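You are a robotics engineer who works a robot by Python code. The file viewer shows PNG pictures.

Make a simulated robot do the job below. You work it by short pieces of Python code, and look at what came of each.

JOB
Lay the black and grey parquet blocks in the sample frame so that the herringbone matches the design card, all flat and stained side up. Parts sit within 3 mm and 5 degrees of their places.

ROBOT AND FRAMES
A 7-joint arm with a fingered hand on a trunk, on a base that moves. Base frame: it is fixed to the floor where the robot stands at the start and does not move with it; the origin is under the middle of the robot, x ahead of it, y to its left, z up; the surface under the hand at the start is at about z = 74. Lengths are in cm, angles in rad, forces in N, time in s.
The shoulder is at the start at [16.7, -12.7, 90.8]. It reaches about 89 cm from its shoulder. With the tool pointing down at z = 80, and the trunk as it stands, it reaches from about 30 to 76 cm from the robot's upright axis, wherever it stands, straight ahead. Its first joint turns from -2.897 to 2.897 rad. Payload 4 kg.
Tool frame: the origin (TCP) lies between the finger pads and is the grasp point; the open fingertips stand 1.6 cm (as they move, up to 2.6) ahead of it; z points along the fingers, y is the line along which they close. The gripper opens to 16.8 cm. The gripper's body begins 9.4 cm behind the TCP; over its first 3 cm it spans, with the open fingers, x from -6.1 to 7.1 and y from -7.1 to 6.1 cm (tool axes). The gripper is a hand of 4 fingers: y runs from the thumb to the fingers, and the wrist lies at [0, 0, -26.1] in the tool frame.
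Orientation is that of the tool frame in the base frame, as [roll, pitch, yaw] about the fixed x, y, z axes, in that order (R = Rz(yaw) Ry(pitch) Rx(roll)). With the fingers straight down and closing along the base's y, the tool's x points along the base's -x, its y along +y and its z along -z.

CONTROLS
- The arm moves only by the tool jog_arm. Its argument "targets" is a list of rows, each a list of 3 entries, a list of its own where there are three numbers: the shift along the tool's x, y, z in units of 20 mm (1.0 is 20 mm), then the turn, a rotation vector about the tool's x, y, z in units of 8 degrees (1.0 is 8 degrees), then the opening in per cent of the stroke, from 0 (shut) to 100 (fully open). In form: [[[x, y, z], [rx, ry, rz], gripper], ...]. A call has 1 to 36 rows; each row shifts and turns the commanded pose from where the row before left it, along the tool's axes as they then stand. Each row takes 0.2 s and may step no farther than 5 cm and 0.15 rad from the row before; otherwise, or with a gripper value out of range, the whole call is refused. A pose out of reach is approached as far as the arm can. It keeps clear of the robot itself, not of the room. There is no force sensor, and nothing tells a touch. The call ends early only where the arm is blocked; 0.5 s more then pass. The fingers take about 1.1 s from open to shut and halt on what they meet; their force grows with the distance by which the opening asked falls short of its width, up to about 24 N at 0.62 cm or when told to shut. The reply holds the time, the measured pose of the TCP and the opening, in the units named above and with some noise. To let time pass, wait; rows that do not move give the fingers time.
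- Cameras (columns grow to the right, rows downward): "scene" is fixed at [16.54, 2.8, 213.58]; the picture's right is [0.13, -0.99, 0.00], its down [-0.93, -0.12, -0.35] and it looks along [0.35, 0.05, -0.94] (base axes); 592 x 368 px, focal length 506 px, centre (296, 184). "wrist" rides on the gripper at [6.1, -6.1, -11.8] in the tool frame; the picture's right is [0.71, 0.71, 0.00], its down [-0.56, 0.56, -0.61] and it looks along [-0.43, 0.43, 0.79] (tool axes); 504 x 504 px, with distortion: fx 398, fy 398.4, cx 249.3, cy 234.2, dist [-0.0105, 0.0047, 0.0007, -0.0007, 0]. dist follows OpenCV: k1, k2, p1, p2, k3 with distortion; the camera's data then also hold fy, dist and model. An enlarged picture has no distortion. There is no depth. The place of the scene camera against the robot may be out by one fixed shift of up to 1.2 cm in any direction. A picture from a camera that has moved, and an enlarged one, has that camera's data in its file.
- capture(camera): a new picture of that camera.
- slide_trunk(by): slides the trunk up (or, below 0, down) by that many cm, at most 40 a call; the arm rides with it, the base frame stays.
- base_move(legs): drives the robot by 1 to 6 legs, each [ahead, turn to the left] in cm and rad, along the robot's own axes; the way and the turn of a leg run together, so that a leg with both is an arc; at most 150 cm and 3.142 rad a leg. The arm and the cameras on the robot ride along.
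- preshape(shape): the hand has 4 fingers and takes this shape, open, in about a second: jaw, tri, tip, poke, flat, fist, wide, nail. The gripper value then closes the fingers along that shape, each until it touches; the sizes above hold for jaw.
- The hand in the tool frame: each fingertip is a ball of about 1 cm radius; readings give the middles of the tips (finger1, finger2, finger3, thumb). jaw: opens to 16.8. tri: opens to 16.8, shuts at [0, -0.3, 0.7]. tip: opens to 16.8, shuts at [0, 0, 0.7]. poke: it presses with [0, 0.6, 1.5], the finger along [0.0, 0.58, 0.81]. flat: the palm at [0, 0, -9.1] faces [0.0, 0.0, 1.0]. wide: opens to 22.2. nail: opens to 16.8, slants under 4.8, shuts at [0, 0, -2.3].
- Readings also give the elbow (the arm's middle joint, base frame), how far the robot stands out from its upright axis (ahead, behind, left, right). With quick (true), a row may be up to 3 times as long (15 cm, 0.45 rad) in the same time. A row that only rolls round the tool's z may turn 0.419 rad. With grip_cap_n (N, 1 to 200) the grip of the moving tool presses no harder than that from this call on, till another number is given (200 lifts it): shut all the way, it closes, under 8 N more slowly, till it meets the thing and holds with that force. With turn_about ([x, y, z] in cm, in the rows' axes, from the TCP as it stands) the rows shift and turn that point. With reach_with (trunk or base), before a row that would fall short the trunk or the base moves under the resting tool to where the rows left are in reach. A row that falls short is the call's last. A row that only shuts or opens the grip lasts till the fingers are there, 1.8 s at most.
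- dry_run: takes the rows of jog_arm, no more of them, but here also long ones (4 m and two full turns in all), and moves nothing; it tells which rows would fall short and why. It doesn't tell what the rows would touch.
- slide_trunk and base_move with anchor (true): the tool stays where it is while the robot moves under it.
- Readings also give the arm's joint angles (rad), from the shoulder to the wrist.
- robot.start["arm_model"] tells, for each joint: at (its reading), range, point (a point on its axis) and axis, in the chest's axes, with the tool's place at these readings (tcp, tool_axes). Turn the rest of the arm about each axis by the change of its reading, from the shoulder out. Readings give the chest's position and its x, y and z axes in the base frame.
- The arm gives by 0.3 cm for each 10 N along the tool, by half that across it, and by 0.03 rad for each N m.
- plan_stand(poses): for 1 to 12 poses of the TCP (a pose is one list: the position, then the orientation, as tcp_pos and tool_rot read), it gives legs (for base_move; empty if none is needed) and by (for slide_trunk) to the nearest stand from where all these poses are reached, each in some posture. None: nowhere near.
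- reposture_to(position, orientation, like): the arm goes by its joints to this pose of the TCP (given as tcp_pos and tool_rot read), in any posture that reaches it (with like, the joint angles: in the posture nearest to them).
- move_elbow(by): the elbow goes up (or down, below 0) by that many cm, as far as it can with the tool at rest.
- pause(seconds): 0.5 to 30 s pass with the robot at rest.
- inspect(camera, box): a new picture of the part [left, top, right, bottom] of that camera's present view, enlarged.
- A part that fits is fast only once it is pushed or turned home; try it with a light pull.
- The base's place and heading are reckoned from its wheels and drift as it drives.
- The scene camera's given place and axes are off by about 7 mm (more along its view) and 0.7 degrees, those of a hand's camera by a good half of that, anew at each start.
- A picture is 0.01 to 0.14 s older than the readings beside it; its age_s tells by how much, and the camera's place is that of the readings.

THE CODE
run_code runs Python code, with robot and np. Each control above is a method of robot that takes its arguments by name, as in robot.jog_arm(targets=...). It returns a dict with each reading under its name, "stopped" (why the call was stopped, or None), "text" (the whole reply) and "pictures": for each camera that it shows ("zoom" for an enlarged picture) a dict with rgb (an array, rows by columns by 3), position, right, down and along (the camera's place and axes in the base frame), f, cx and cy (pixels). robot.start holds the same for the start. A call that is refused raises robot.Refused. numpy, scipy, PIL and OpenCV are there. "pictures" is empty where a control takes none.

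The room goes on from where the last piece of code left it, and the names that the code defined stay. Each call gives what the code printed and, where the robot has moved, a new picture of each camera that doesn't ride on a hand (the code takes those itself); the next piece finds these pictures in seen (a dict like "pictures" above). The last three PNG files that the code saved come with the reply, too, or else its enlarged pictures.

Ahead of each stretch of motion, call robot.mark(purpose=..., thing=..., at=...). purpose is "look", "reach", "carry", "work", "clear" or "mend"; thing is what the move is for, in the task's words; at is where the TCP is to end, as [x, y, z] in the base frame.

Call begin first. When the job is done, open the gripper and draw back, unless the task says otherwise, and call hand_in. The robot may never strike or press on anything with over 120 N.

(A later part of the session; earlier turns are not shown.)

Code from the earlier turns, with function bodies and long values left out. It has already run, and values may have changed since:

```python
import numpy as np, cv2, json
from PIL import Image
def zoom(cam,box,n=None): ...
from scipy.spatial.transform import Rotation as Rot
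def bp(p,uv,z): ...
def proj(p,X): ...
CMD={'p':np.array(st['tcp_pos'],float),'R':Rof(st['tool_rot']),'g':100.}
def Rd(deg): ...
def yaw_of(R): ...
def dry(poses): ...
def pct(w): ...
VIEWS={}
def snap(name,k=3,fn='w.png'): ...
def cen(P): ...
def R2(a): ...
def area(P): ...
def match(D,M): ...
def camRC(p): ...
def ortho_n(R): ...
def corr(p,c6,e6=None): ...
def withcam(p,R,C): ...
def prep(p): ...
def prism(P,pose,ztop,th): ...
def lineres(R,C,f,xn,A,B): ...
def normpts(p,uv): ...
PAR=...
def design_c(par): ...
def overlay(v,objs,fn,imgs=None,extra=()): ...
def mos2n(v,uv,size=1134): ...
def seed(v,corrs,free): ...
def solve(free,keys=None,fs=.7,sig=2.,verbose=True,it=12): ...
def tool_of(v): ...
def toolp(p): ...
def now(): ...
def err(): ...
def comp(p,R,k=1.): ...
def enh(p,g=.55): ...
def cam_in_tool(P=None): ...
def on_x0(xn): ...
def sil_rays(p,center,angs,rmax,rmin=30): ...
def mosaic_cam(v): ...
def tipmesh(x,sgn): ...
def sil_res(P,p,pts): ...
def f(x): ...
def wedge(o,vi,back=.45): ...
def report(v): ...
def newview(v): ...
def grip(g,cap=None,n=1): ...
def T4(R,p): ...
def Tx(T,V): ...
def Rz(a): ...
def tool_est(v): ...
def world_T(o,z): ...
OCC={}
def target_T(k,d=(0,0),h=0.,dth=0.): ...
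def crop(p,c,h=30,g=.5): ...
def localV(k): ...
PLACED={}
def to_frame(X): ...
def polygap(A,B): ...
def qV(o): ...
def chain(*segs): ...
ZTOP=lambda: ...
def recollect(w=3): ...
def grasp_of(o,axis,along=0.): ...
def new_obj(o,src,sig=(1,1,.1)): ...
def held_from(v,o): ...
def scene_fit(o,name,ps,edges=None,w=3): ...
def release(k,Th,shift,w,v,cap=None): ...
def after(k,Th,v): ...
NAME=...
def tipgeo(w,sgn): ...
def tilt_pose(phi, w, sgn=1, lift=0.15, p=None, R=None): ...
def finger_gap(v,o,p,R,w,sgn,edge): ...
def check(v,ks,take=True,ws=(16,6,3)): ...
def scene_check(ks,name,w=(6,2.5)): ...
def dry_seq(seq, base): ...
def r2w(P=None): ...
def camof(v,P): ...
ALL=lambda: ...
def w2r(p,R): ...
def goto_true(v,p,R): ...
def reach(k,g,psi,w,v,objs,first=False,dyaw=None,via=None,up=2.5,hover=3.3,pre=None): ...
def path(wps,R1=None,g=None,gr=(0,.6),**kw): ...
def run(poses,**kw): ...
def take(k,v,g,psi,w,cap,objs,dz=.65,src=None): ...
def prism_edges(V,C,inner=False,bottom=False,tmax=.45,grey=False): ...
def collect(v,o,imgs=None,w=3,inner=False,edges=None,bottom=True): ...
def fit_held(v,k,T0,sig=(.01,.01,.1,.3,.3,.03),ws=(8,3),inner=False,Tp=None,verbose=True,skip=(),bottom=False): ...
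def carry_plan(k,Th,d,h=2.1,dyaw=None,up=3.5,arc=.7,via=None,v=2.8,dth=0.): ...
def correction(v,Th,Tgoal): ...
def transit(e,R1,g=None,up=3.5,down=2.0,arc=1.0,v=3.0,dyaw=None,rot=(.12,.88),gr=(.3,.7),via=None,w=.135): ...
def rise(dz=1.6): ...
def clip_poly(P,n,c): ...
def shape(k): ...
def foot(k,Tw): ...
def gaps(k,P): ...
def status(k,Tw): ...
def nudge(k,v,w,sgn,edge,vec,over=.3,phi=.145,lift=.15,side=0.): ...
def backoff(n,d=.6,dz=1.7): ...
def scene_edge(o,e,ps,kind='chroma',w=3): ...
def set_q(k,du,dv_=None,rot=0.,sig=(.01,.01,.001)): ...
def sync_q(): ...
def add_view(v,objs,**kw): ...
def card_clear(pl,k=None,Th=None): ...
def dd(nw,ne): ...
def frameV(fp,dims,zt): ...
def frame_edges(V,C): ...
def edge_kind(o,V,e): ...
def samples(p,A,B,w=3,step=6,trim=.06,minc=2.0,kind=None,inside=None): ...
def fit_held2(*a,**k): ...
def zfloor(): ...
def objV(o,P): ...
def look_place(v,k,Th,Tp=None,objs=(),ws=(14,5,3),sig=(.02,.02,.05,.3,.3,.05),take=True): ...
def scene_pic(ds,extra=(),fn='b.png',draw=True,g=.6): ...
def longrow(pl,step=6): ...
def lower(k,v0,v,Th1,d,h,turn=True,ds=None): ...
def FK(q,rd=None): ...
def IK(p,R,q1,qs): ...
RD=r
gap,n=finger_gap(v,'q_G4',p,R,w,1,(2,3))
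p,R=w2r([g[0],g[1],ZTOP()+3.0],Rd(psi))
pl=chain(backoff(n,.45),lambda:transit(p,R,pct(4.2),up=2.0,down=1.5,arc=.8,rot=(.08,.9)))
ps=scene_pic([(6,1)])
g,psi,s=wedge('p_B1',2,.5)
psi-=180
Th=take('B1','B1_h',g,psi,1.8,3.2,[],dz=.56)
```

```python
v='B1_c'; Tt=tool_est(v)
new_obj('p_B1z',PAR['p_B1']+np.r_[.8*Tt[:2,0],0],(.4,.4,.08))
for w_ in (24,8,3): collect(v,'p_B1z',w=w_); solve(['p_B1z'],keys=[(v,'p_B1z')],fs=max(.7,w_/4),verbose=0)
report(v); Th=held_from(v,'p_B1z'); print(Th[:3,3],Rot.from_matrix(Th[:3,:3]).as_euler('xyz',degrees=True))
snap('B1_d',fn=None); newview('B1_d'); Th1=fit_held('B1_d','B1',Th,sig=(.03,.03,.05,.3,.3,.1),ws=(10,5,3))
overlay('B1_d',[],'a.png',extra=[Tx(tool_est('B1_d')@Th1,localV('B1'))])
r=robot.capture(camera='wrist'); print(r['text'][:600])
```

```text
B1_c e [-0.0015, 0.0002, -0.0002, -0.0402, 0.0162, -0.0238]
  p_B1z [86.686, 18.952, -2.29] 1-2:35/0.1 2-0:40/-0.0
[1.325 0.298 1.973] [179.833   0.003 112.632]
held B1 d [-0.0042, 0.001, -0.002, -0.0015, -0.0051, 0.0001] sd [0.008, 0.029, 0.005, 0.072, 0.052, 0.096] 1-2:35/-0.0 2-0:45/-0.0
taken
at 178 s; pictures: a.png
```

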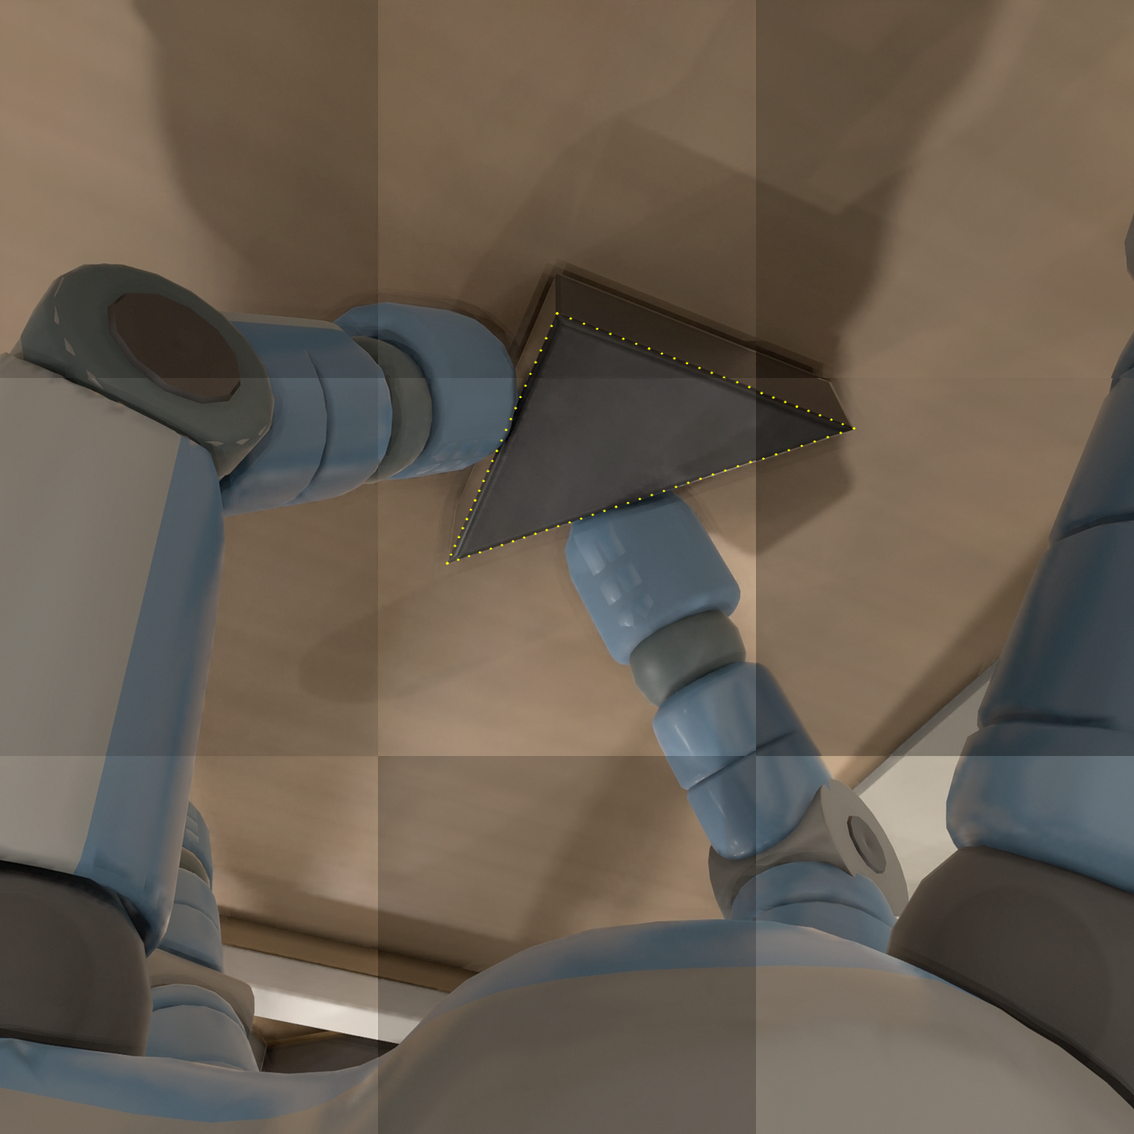

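```python
Th=Th1
c=CMD['p'].copy(); R=CMD['R'].copy(); g_=CMD['g']
Tt=target_T('B1',(0,0),2.1)@np.linalg.inv(Th); e,R1=w2r(Tt[:3,3],Rd(yaw_of(Tt[:3,:3])))
robot.mark(purpose='carry',thing=NAME['B1'],at=(e-[0,0,.6]).tolist())
run([(c+[0,0,.2],R,g_),(c+[0,0,.6],R,g_),(c+[0,0,1.1],R,g_)])
snap('B1_l',fn=None); newview('B1_l'); Th1=fit_held('B1_l','B1',Th,sig=(.05,.05,.05,.3,.3,.3),ws=(14,5,3))
overlay('B1_l',[],'a.png',extra=[Tx(tool_est('B1_l')@Th1,localV('B1'))])
```

```text
t 179.4 tcp [84.92, 20.13, 77.29] rot [3.139, -0.003, -0.316] open 2.02 stop None
  cmd [84.832 20.111 77.318] err [ 0.088  0.019 -0.028] rerr [-0.003 -0.002  0.005] q [0.874, -0.583, 0.75, 1.421, 0.003, 0.97, 2.208]
  tips [[12.14, 0.04, -0.96], [0.01, 1.81, 0.64], [-12.06, 0.03, -1.04], [-0.01, -1.95, 0.65]] chest [20.2, 6.26, 99.68] base [20.05, 6.23, 0.619]
held B1 d [0.0054, -0.002, -0.0138, -0.0748, -0.0727, -0.0187] sd [0.049, 0.049, 0.025, 0.222, 0.227, 0.296] 1-2:11/0.0
at 179 s; pictures: scene, a.png
```

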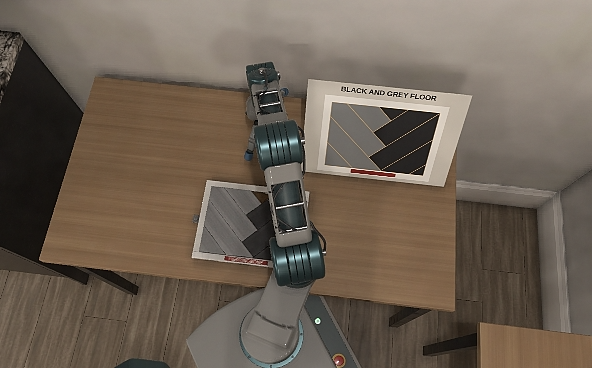

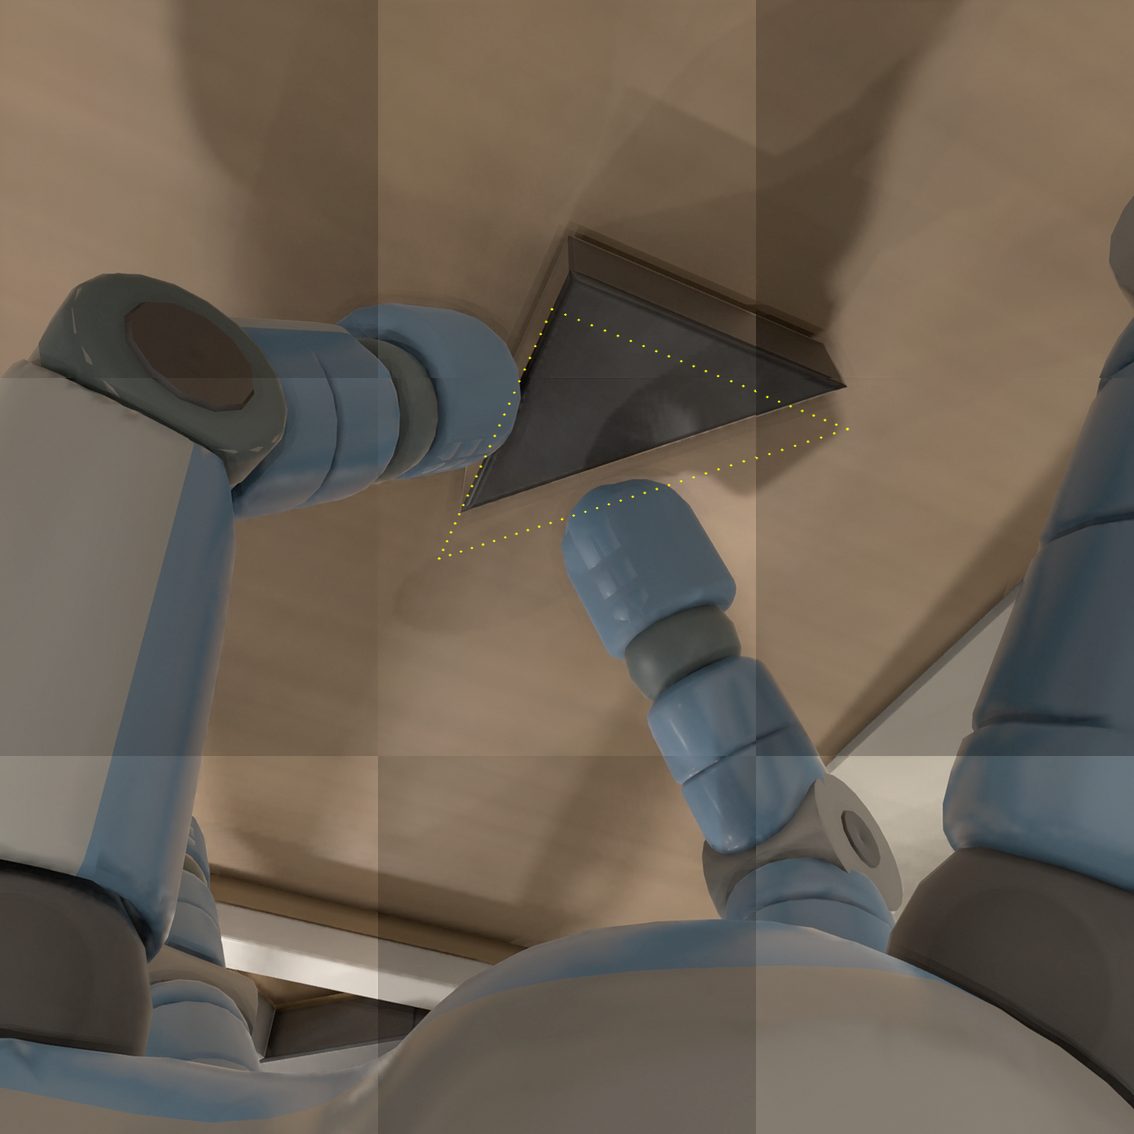

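```python
v='B1_l'; Tt=tool_est(v)
new_obj('p_B1r',PAR['p_B1z']+np.r_[.15*Tt[:2,0],0],(.4,.4,.08))
add_view(v,['p_B1r'],ws=(24,8,3),verbose=1); overlay(v,['p_B1r'],'a.png')
R_,C_=camof('B1_h',PAR)
def bp_big(v,uv,z):
    R_,C_=camof(v,PAR); out=[]
    for u in uv:
        u=np.array(u)*1512/1134; i,j=int(min(u[0],1511)//504),int(min(u[1],1511)//504); q=withcam(VIEWS[v]['tiles'][j*3+i],R_,C_); out.append(bp(q,np.array([[u[0]-504*i,u[1]-504*j]]),z)[0])
    return np.array(out)
print('prop edge',bp_big('B1_h',[(820,718),(950,585),(1130,408)],PAR['zt'][0]).round(1))
print('table back edge',bp_big('B2_h',[(130,655),(700,910)],PAR['zt'][0]).round(1))
for vv,o in [('B5_c','p_B5z'),('G1_c','p_G1z')]:
    try: print(vv,held_from(vv,o)[:3,3])
    except Exception as e_: print(vv,repr(e_))
print(RD["joints allow a turn about the tool's z of"])
p=zoom('scene',[250,60,380,200]); Image.fromarray(enh(p,.8)).save('b.png')
```

```text
B1_l e [-0.0015, 0.001, -0.0003, -0.0322, 0.0764, 0.0326]
  p_B1r [86.931, 18.893, -2.305] 1-2:11/0.0 2-0:40/0.1
prop edge [[79.1  8.2 74.1]
 [84.4  8.3 74.1]
 [89.8  8.3 74.1]]
table back edge [[97.6 23.6 74.1]
 [97.6 43.6 74.1]]
B5_c KeyError('p_B5z')
G1_c [-0.596  0.6    2.1  ]
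[0.873, -5.236]
at 179 s; pictures: a.png, b.png
```

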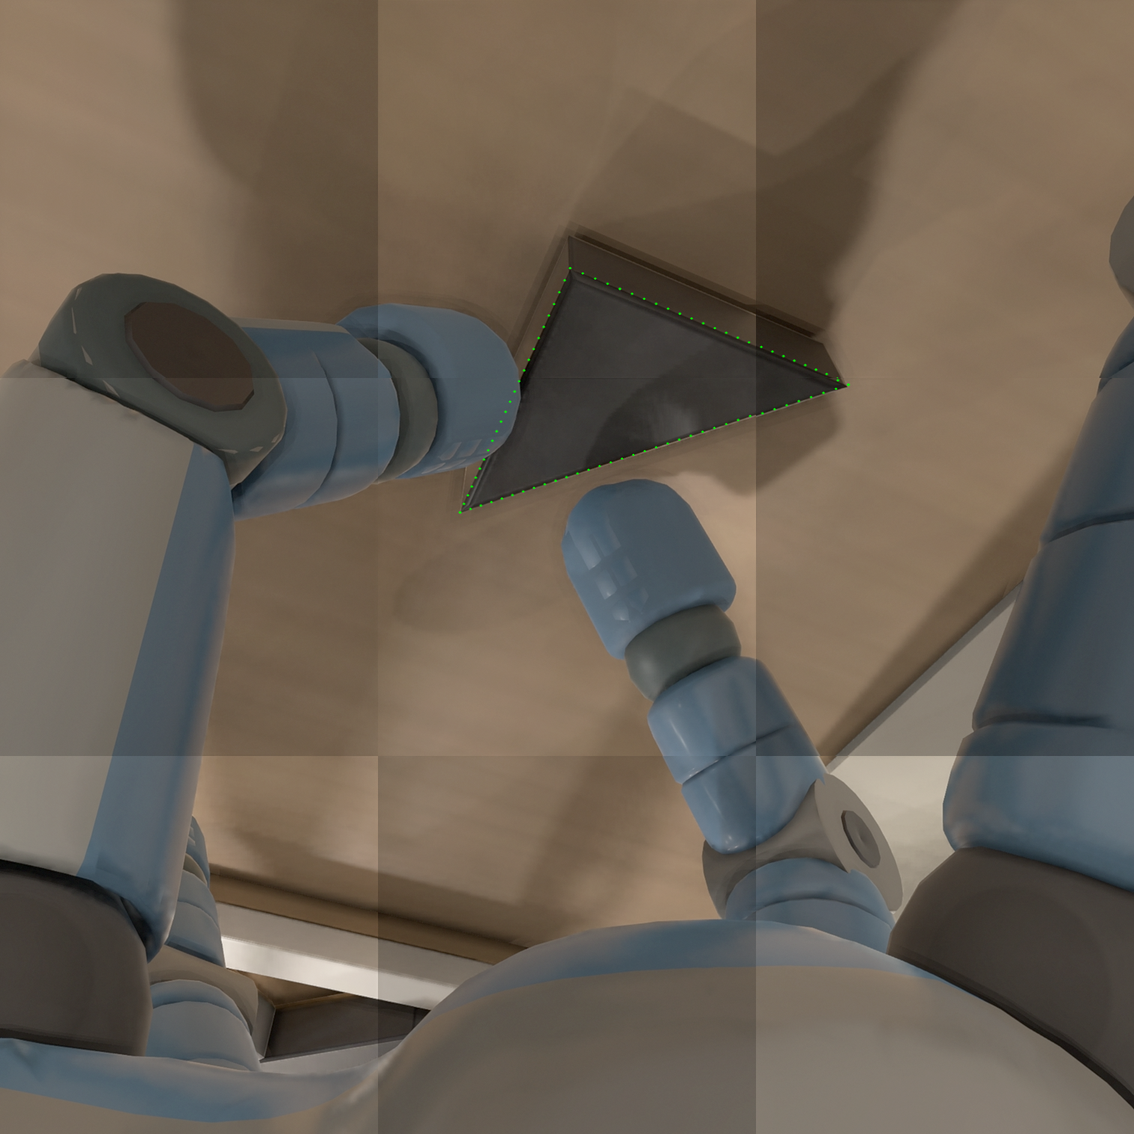

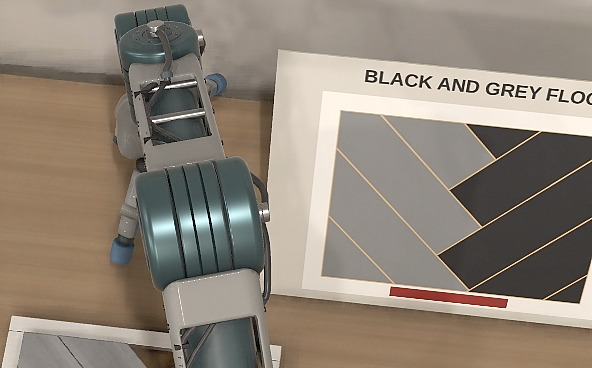

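```python
V=objV('p_B1r',PAR)[:3,:2]; mid=(V[0]+V[2])/2; g=(mid+V[1])/2; yv=(mid-V[1])/np.linalg.norm(mid-V[1]); psi=np.degrees(np.arctan2(-yv[0],yv[1])); psi=psi-360 if psi>0 else psi; print(g,psi,np.linalg.norm(mid-V[1]))
p,R=goto_true('B1_l',[g[0],g[1],ZTOP()+.66],Rd(psi)); print(p-CMD['p'])
c=CMD['p'].copy(); R0=CMD['R'].copy()
robot.mark(purpose='mend',thing=NAME['B1'],at=p.tolist())
pl=chain(lambda:[(c+[0,0,.3],R0,pct(5.0)),(c+[0,0,.9],R0,pct(5.0))],lambda:path([(c+p)/2*[1,1,0]+[0,0,c[2]+1.4],p+[0,0,1.9],p+[0,0,1.0],p],R,v=.9,rot=(0,.55),w=.1))
dry(pl); print(card_clear(pl))
run(pl); v='B1_g'; snap(v,fn=None); add_view(v,['p_B1r'],ws=(14,5,3),verbose=1); overlay(v,['p_B1r'],'a.png')
print(Tx(np.linalg.inv(tool_est(v)),objV('p_B1r',PAR)[:3]).round(3))
```

```text
[87.327 19.332] -222.0571897980639 3.543211063811627
[ 1.823 -0.323 -0.95 ]
11 every row is in reach
fingertips at the last pose, as now bent (base frame): [[95.7, 11.7, 77.3], [85.5, 18.4, 75.7], [77.7, 27.8, 77.4], [87.9, 21.1, 75.7]]
0.2
t 181.9 tcp [86.66, 19.74, 76.4] rot [3.138, -0.001, -0.726] open 4.93 stop None
  cmd [86.656 19.787 76.368] err [ 0.004 -0.047  0.032] rerr [-0.003  0.002  0.005] q [0.84, -0.517, 0.817, 1.33, 0.002, 0.997, 2.59]
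  tips [[12.4, -0.09, -1.25], [-0.03, 3.49, 0.65], [-12.35, -0.02, -1.25], [-0.01, -3.54, 0.69]] chest [20.19, 6.25, 99.67] base [20.05, 6.23, 0.619]
B1_g e [-0.0002, 0.0012, 0.0008, -0.0657, 0.0565, -0.0361]
  p_B1r [86.925, 18.878, -2.306] 1-2:40/0.0 2-0:40/0.1
[[ 3.552  1.737  0.791]
 [ 0.007 -1.804  0.776]
 [-3.534  1.741  0.778]]
at 182 s; pictures: scene, a.png
```

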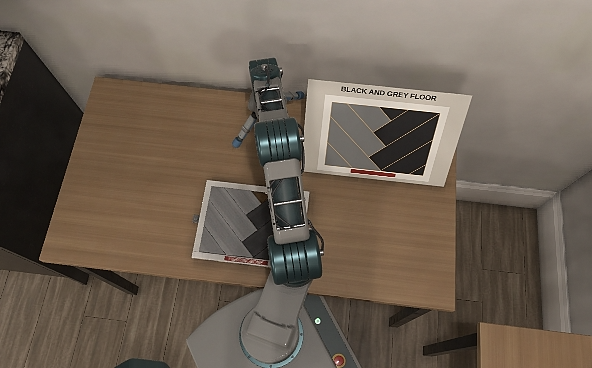

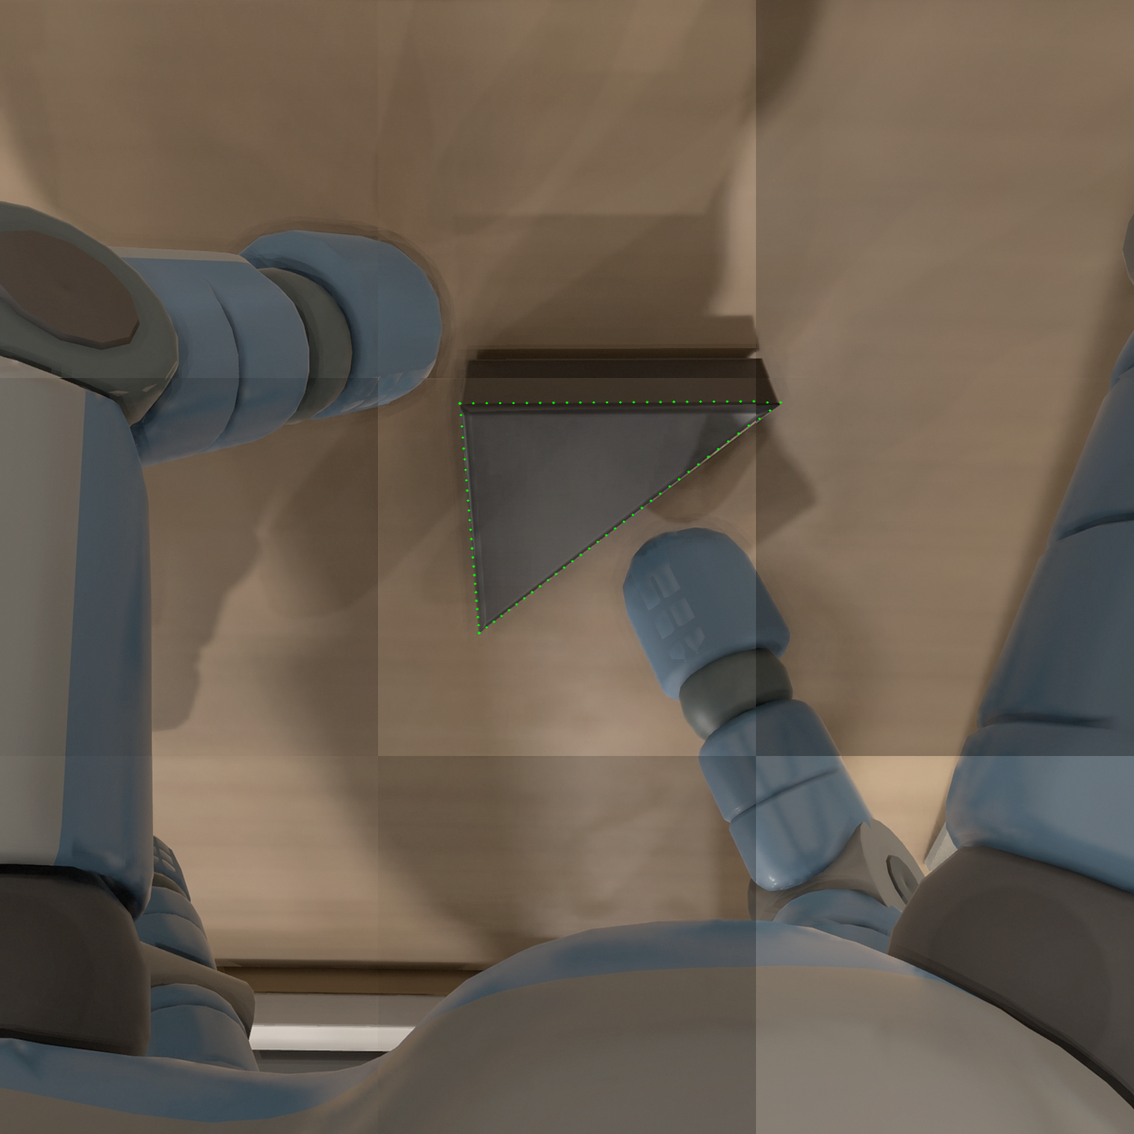

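```python
p=CMD['p']+[0,0,-.18]; R=CMD['R'].copy(); g0=CMD['g']
run([(p,R,g0),(p,R,g0),(p,R,pct(2.7))],grip_cap_n=3.2)
v='B1_c2'; snap(v,fn=None); new_obj('p_B1y','p_B1r',(.3,.3,.08)); add_view(v,['p_B1y'],ws=(24,8,3),verbose=1); overlay(v,['p_B1y'],'a.png')
Th=held_from(v,'p_B1y'); print(Tx(Th,localV('B1'))[:3].round(3),PAR['p_B1y']-PAR['p_B1r'])
```

```text
t 183.7 tcp [86.72, 19.76, 76.17] rot [3.138, -0.001, -0.726] open 3.25 stop None
  cmd [86.656 19.787 76.188] err [ 0.064 -0.027 -0.018] rerr [-0.003  0.002  0.005] q [0.84, -0.517, 0.822, 1.332, 0.002, 0.991, 2.59]
  tips [[11.91, 0.1, -0.84], [-0.05, 2.49, 0.71], [-11.84, 0.02, -0.72], [0.02, -2.67, 0.77]] chest [20.19, 6.26, 99.67] base [20.05, 6.23, 0.619]
B1_c2 e [-0.0011, 0.0007, 0.0003, -0.0354, -0.0116, -0.0173]
  p_B1y [86.95, 18.948, -2.305] 1-2:40/-0.0 2-0:38/0.0
[[ 3.553  1.726  0.551]
 [ 0.008 -1.815  0.538]
 [-3.533  1.731  0.541]] [0.026 0.071 0.001]
at 184 s; pictures: scene, a.png
```

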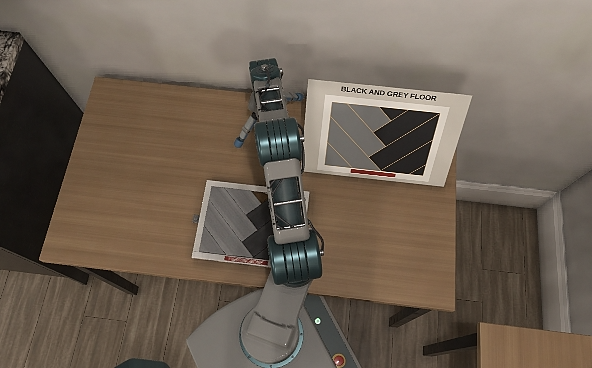

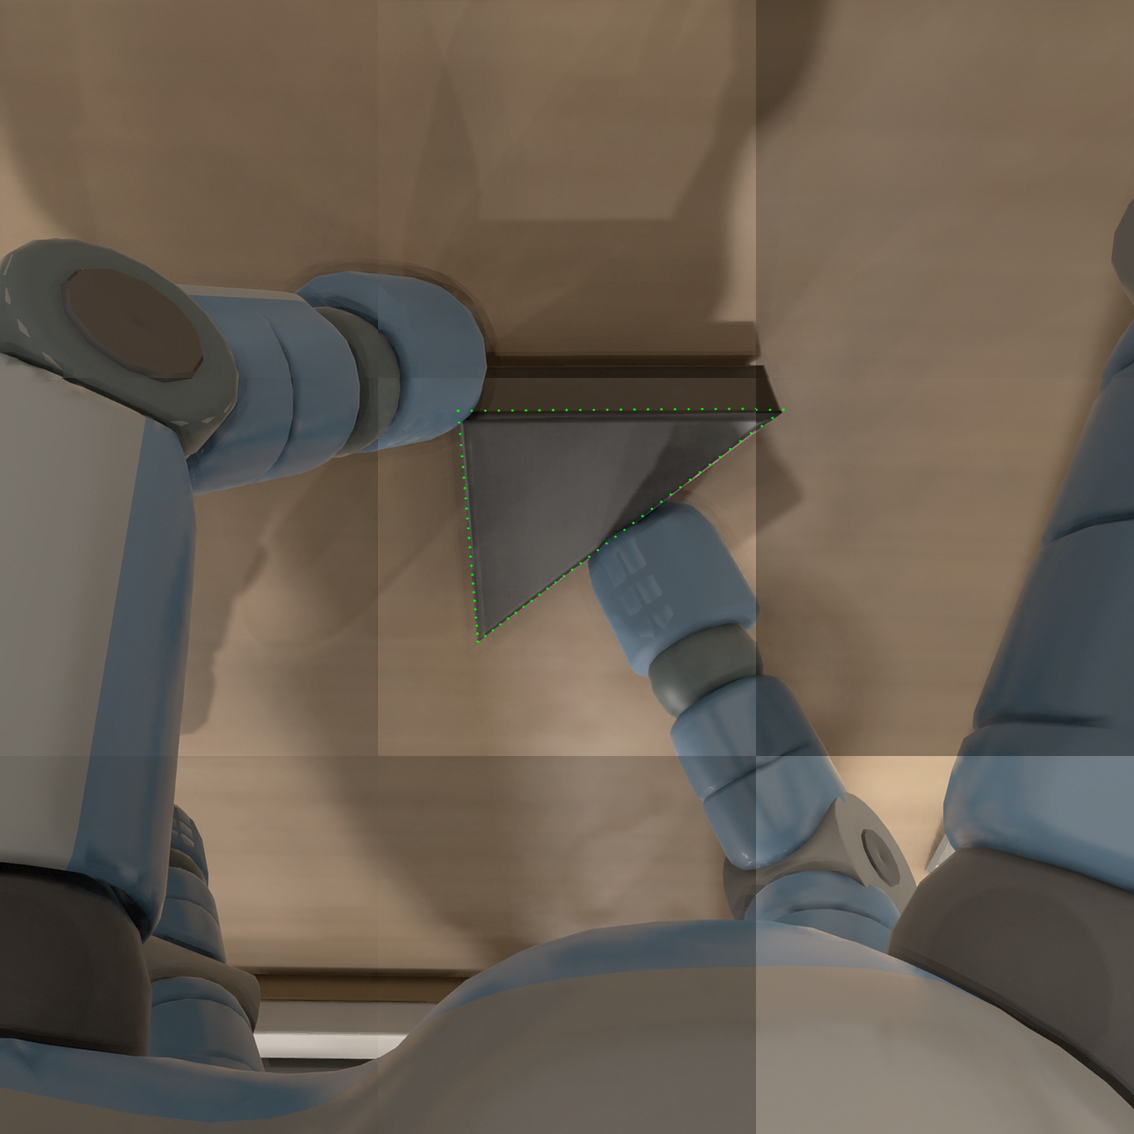

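```python
c=CMD['p'].copy(); R=CMD['R'].copy(); g_=CMD['g']
Tt=target_T('B1',(0,0),2.1)@np.linalg.inv(Th); e,R1=w2r(Tt[:3,3],Rd(yaw_of(Tt[:3,:3])))
robot.mark(purpose='carry',thing=NAME['B1'],at=(e-[0,0,.6]).tolist())
run([(c+[0,0,.2],R,g_),(c+[0,0,.6],R,g_),(c+[0,0,1.1],R,g_)])
snap('B1_l2',fn=None); newview('B1_l2'); Th1=fit_held('B1_l2','B1',Th,sig=(.05,.05,.05,.3,.3,.1),ws=(14,5,3))
overlay('B1_l2',[],'a.png',extra=[Tx(tool_est('B1_l2')@Th1,localV('B1'))])
```

```text
t 184.7 tcp [86.58, 19.72, 77.25] rot [3.138, -0.001, -0.726] open 3.22 stop None
  cmd [86.656 19.787 77.288] err [-0.076 -0.067 -0.038] rerr [-0.003  0.002  0.005] q [0.838, -0.515, 0.798, 1.335, 0.002, 1.011, 2.588]
  tips [[11.04, 0.01, -0.22], [-0.05, 2.49, 0.71], [-11.05, -0.03, -0.33], [0.02, -2.67, 0.77]] chest [20.18, 6.25, 99.67] base [20.05, 6.23, 0.619]
held B1 d [-0.0027, -0.0004, -0.0026, 0.0135, -0.0072, 0.0016] sd [0.008, 0.049, 0.005, 0.07, 0.084, 0.095] 1-2:43/0.1 2-0:40/0.0
at 185 s; pictures: scene, a.png
```

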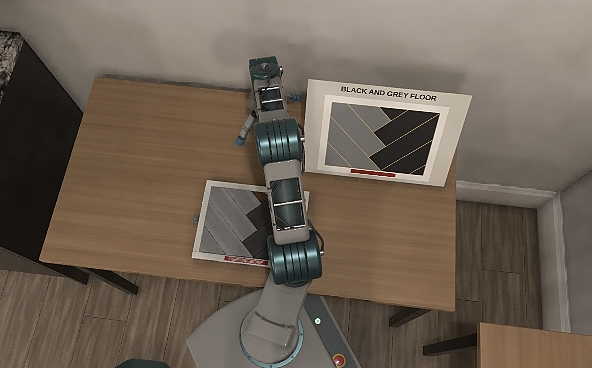

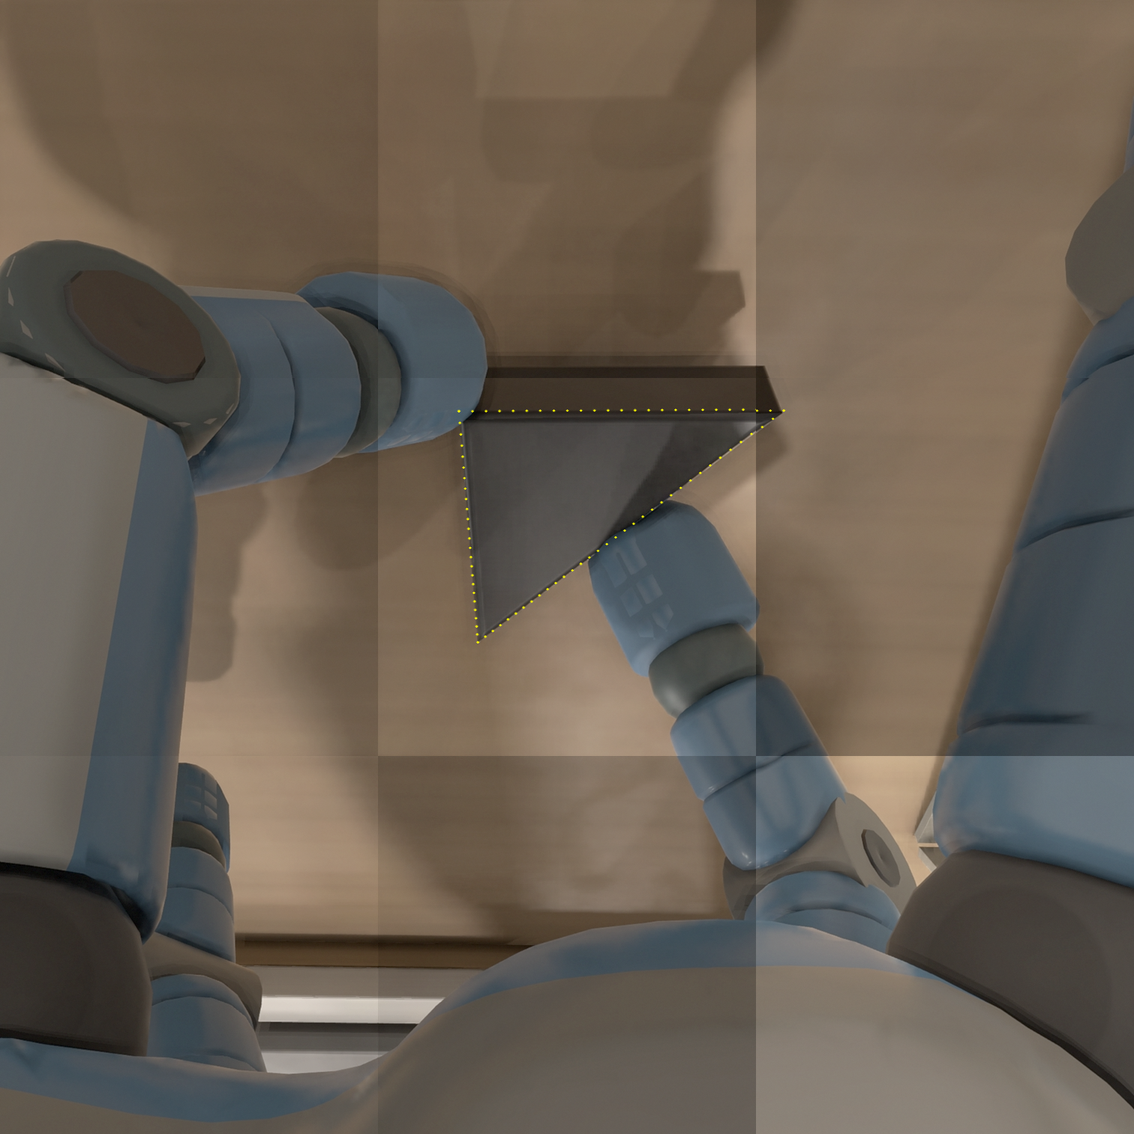

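```python
Th=Th1
Tt=target_T('B1',(-.04,0),2.05)@np.linalg.inv(Th); e,R1=w2r(Tt[:3,3],Rd(yaw_of(Tt[:3,:3])))
c=CMD['p'].copy()
pl=path([c+[-.1,.3,1.0],c+[-1.6,1.4,2.3],(75,22,80.8),e+[1.5,.6,1.4],e],R1,v=2.6,rot=(.12,.9),w=.135)
print([ (round(yaw_of(x[1])),float(card_clear([x])),round(x[0][0]+12.4*abs(x[1][0,0]),1)) for x in pl]); dry(pl)
run(pl); Th1=look_place('B1_p','B1',Th)
```

```text
[(138, 0.2, np.float64(95.9)), (138, 0.3, np.float64(95.9)), (138, 0.5, np.float64(95.8)), (139, 0.8, np.float64(95.7)), (143, 1.4, np.float64(95.4)), (149, 1.9, np.float64(95.2)), (156, 2.5, np.float64(94.8)), (164, 3.3, np.float64(94.0)), (172, 4.1, np.float64(93.0)), (179, 5.1, np.float64(91.6)), (-173, 6.1, np.float64(90.0)), (-165, 6.5, np.float64(88.3)), (-158, 6.8, np.float64(86.3)), (-150, 7.1, np.float64(84.2)), (-142, 7.3, np.float64(81.9)), (-135, 7.4, np.float64(79.4)), (-127, 7.6, np.float64(76.7)), (-119, 7.7, np.float64(73.9)), (-111, 7.9, np.float64(71.1)), (-104, 8.2, np.float64(68.3)), (-97, 8.6, np.float64(65.8)), (-92, 8.8, np.float64(64.0)), (-90, 8.8, np.float64(63.1)), (-89, 8.7, np.float64(62.8)), (-89, 8.6, np.float64(62.6)), (-89, 8.6, np.float64(62.5))]
26 every row is in reach
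fingertips at the last pose, as now bent (base frame): [[62.3, 29.1, 79.1], [64.9, 18.1, 78.2], [62.6, 6.9, 79.2], [59.8, 18.0, 78.2]]
t 190.0 tcp [62.4, 18.0, 78.92] rot [3.14, -0.002, 1.586] open 3.22 stop None
  cmd [62.398 18.062 78.945] err [ 0.002 -0.062 -0.025] rerr [ 0.002 -0.002  0.003] q [1.213, -1.237, 0.194, 2.264, -0.002, 0.684, 0.627]
  tips [[11.04, 0.01, -0.22], [-0.05, 2.49, 0.71], [-11.05, -0.03, -0.33], [0.02, -2.67, 0.77]] chest [20.18, 6.25, 99.69] base [20.05, 6.23, 0.619]
B1_p e [-0.0005, -0.0012, 0.001, -0.047, 0.0592, -0.1087]
  F [55.037, 19.754, 0.001] 2-3:21/0.1 3-0:40/0.0
held B1 d [-0.0162, -0.0014, -0.0162, 0.1733, -0.131, 0.006] sd [0.009, 0.02, 0.006, 0.035, 0.045, 0.049] 1-2:14/0.1 2-0:52/0.0
B1 offset [0.123, -0.147, 1.995] rot [-0.0168, 0.001, -0.0117] underside [1.93, 2.0, 2.05] gaps {'N': -0.107, 'B2': 0.077, 'G4': 0.315}
at 190 s; pictures: scene, a.png
```

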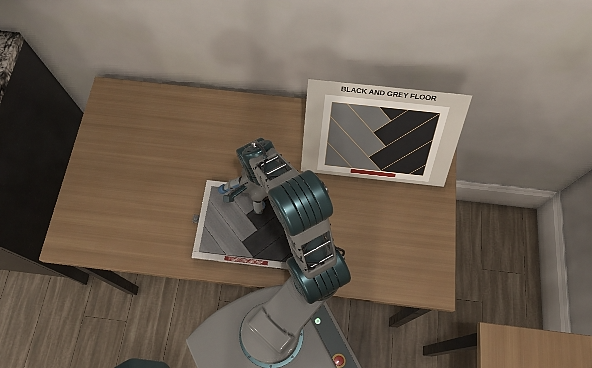

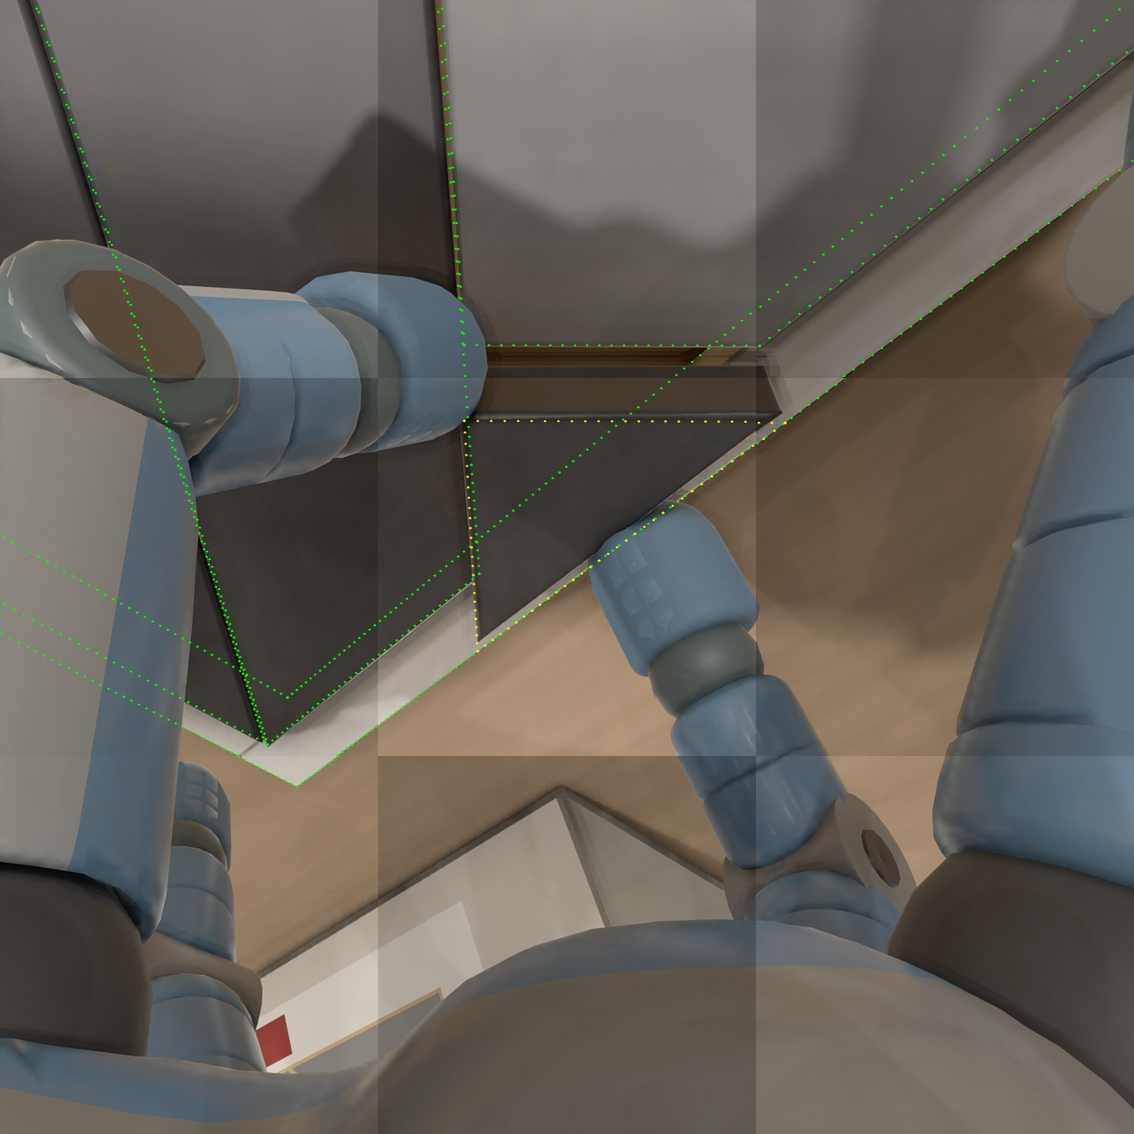

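```python
v='B1_p'; Th1=Th.copy()
status('B1',tool_est(v)@Th1)
def closeups(v,boxes,Vs,fn='b.png',g=.5):
    ims=[]; R_,C_=camof(v,PAR)
    for box in boxes:
        p=zoom('wrist',box); im=enh(p,g).copy(); q=withcam(p,R_,C_)
        for V,col in Vs:
            n_=len(V)
            for i in range(n_):
                a,b=V[i],V[(i+1)%n_]
                for u in proj(q,a+np.linspace(0,1,int(np.linalg.norm(b-a)*3)+1)[:,None]*(b-a)):
                    if abs(u).max()<3000: cv2.circle(im,tuple(np.round(u*8).astype(int)),8,col,-1,cv2.LINE_AA,3)
        ims.append(im)
    Image.fromarray(np.vstack([np.hstack(ims[:2]),np.hstack(ims[2:])])).save(fn)
def showB1(v,Th):
    VB=Tx(tool_est(v)@Th,localV('B1'))
    closeups(v,[[190,120,274,204],[280,120,364,204],[170,215,254,299],[160,20,244,104]],[(VB[:3],(255,255,0)),(VB[3:],(255,0,0)),(objV('q_G4',PAR)[:4],(0,255,0)),(objV('q_B2',PAR)[:4],(0,255,255))])
showB1(v,Th1)
```

```text
B1 offset [-0.051, -0.017, 1.989] rot [-0.0005, 0.0025, 0.0045] underside [1.98, 1.99, 1.99] gaps {'N': 0.092, 'B2': 0.09, 'G4': 0.089}
at 190 s; pictures: b.png
```

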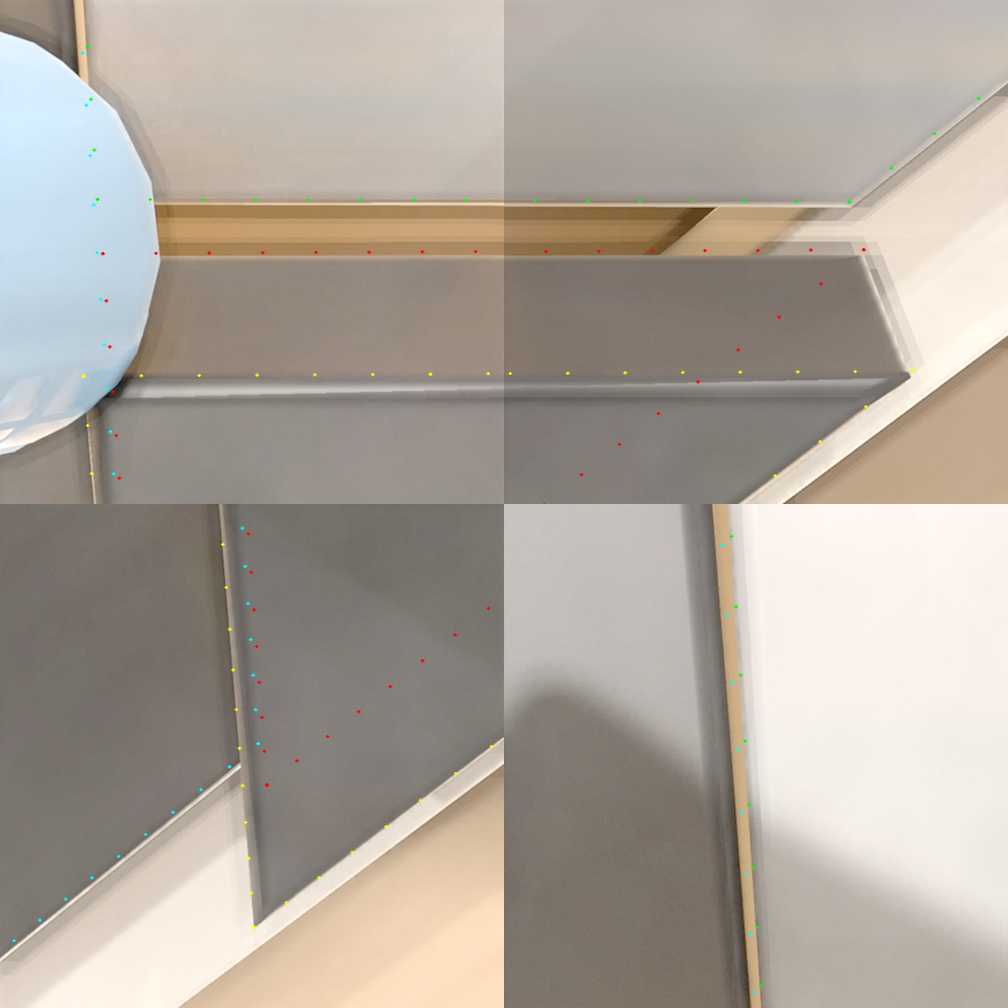

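```python
set_q('B2',(-0.12,-0.055),rot=0.003)
p,R=correction('B1_p',Th1,target_T('B1',(-.035,-.02),1.6,.0045)); print(p-CMD['p'])
run(path([p],CMD['R'].copy(),v=.3))
v='B1_q'; snap(v,fn=None); newview(v)
OCC[v]={'held':lambda:Tx(tool_est('B1_q')@Th1,localV('B1'))}; OCC[v].update({o:qV(o) for o in PLACED.values()})
add_view(v,['F'],ws=(8,4,3),verbose=1); status('B1',tool_est(v)@Th1); showB1(v,Th1)
```

```text
[ 0.016 -0.003 -0.389]
t 190.8 tcp [62.39, 18.0, 78.43] rot [-3.141, -0.003, 1.585] open 3.22 stop None
  cmd [62.414 18.059 78.556] err [-0.024 -0.059 -0.126] rerr [0.003 0.001 0.002] q [1.213, -1.236, 0.206, 2.265, -0.002, 0.672, 0.627]
  tips [[11.04, 0.01, -0.22], [-0.05, 2.49, 0.71], [-11.05, -0.03, -0.33], [0.02, -2.67, 0.77]] chest [20.2, 6.26, 99.68] base [20.05, 6.23, 0.619]
B1_q e [-0.0009, -0.0008, 0.001, -0.0626, -0.0046, -0.0037]
  F [55.037, 19.753, 0.001] 2-3:19/-0.0 3-0:40/0.0
B1 offset [-0.032, -0.108, 1.567] rot [-0.002, 0.0034, 0.0023] underside [1.56, 1.57, 1.57] gaps {'N': 0.082, 'B2': 0.067, 'G4': 0.175}
at 191 s; pictures: scene, b.png
```

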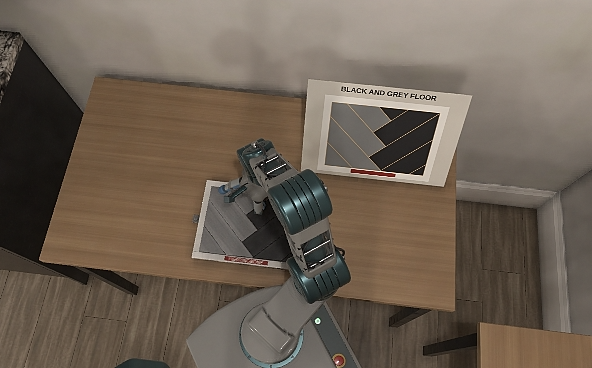

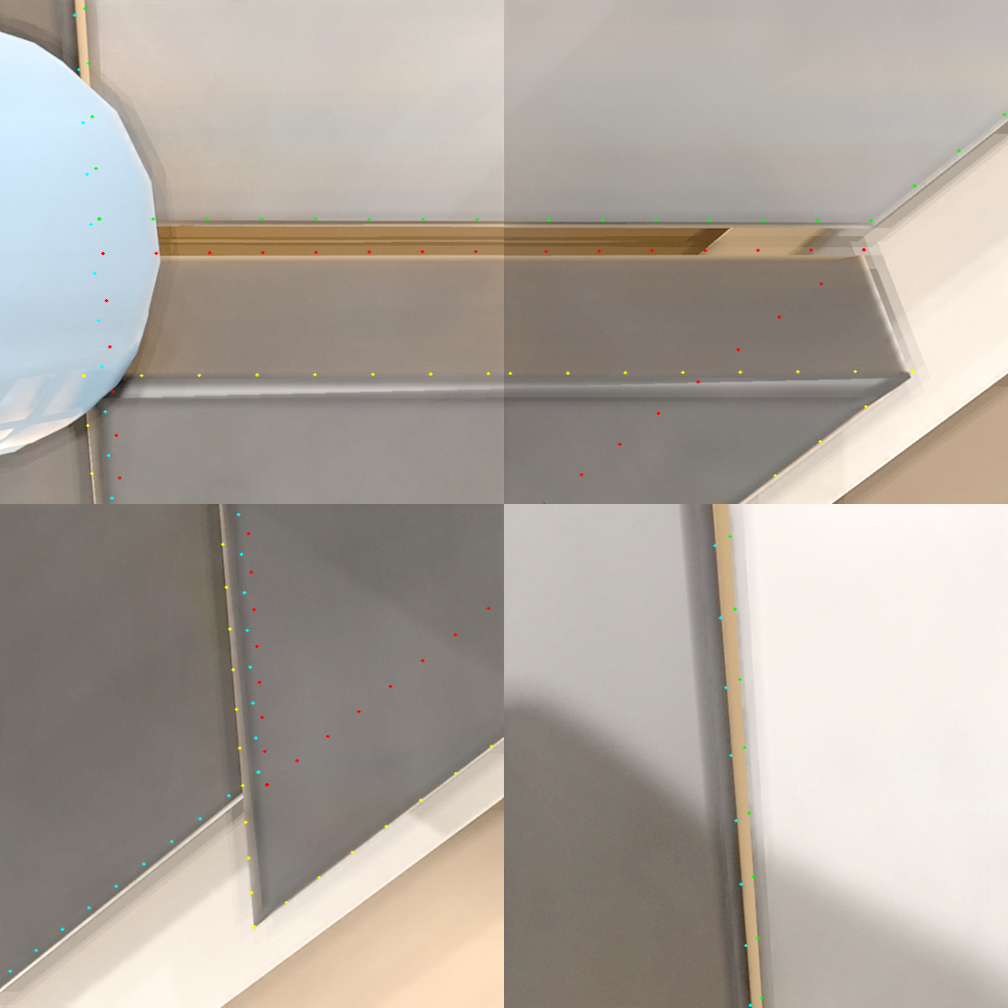

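```python
p=CMD['p']+[0.0,.065,0]; R=CMD['R'].copy(); g_=CMD['g']
run([(p,R,g_)]*2)
v='B1_r'; snap(v,fn=None); newview(v)
OCC[v]={'held':lambda:Tx(tool_est('B1_r')@Th1,localV('B1'))}; OCC[v].update({o:qV(o) for o in PLACED.values()})
add_view(v,['F'],ws=(8,4,3),verbose=1); status('B1',tool_est(v)@Th1); showB1(v,Th1)
```

```text
t 191.3 tcp [62.4, 18.0, 78.45] rot [-3.141, -0.003, 1.585] open 3.22 stop None
  cmd [62.414 18.124 78.556] err [-0.014 -0.124 -0.106] rerr [0.003 0.001 0.002] q [1.213, -1.236, 0.206, 2.265, -0.002, 0.67, 0.627]
  tips [[11.04, 0.01, -0.22], [-0.05, 2.49, 0.71], [-11.05, -0.03, -0.33], [0.02, -2.67, 0.77]] chest [20.19, 6.26, 99.68] base [20.05, 6.23, 0.619]
B1_r e [-0.0007, -0.0002, 0.0011, -0.0665, 0.0088, -0.0224]
  F [55.035, 19.752, 0.001] 2-3:19/-0.0 3-0:40/0.0
B1 offset [-0.035, -0.087, 1.554] rot [-0.0015, 0.0033, 0.0025] underside [1.54, 1.56, 1.56] gaps {'N': 0.084, 'B2': 0.081, 'G4': 0.157}
at 191 s; pictures: scene, b.png
```

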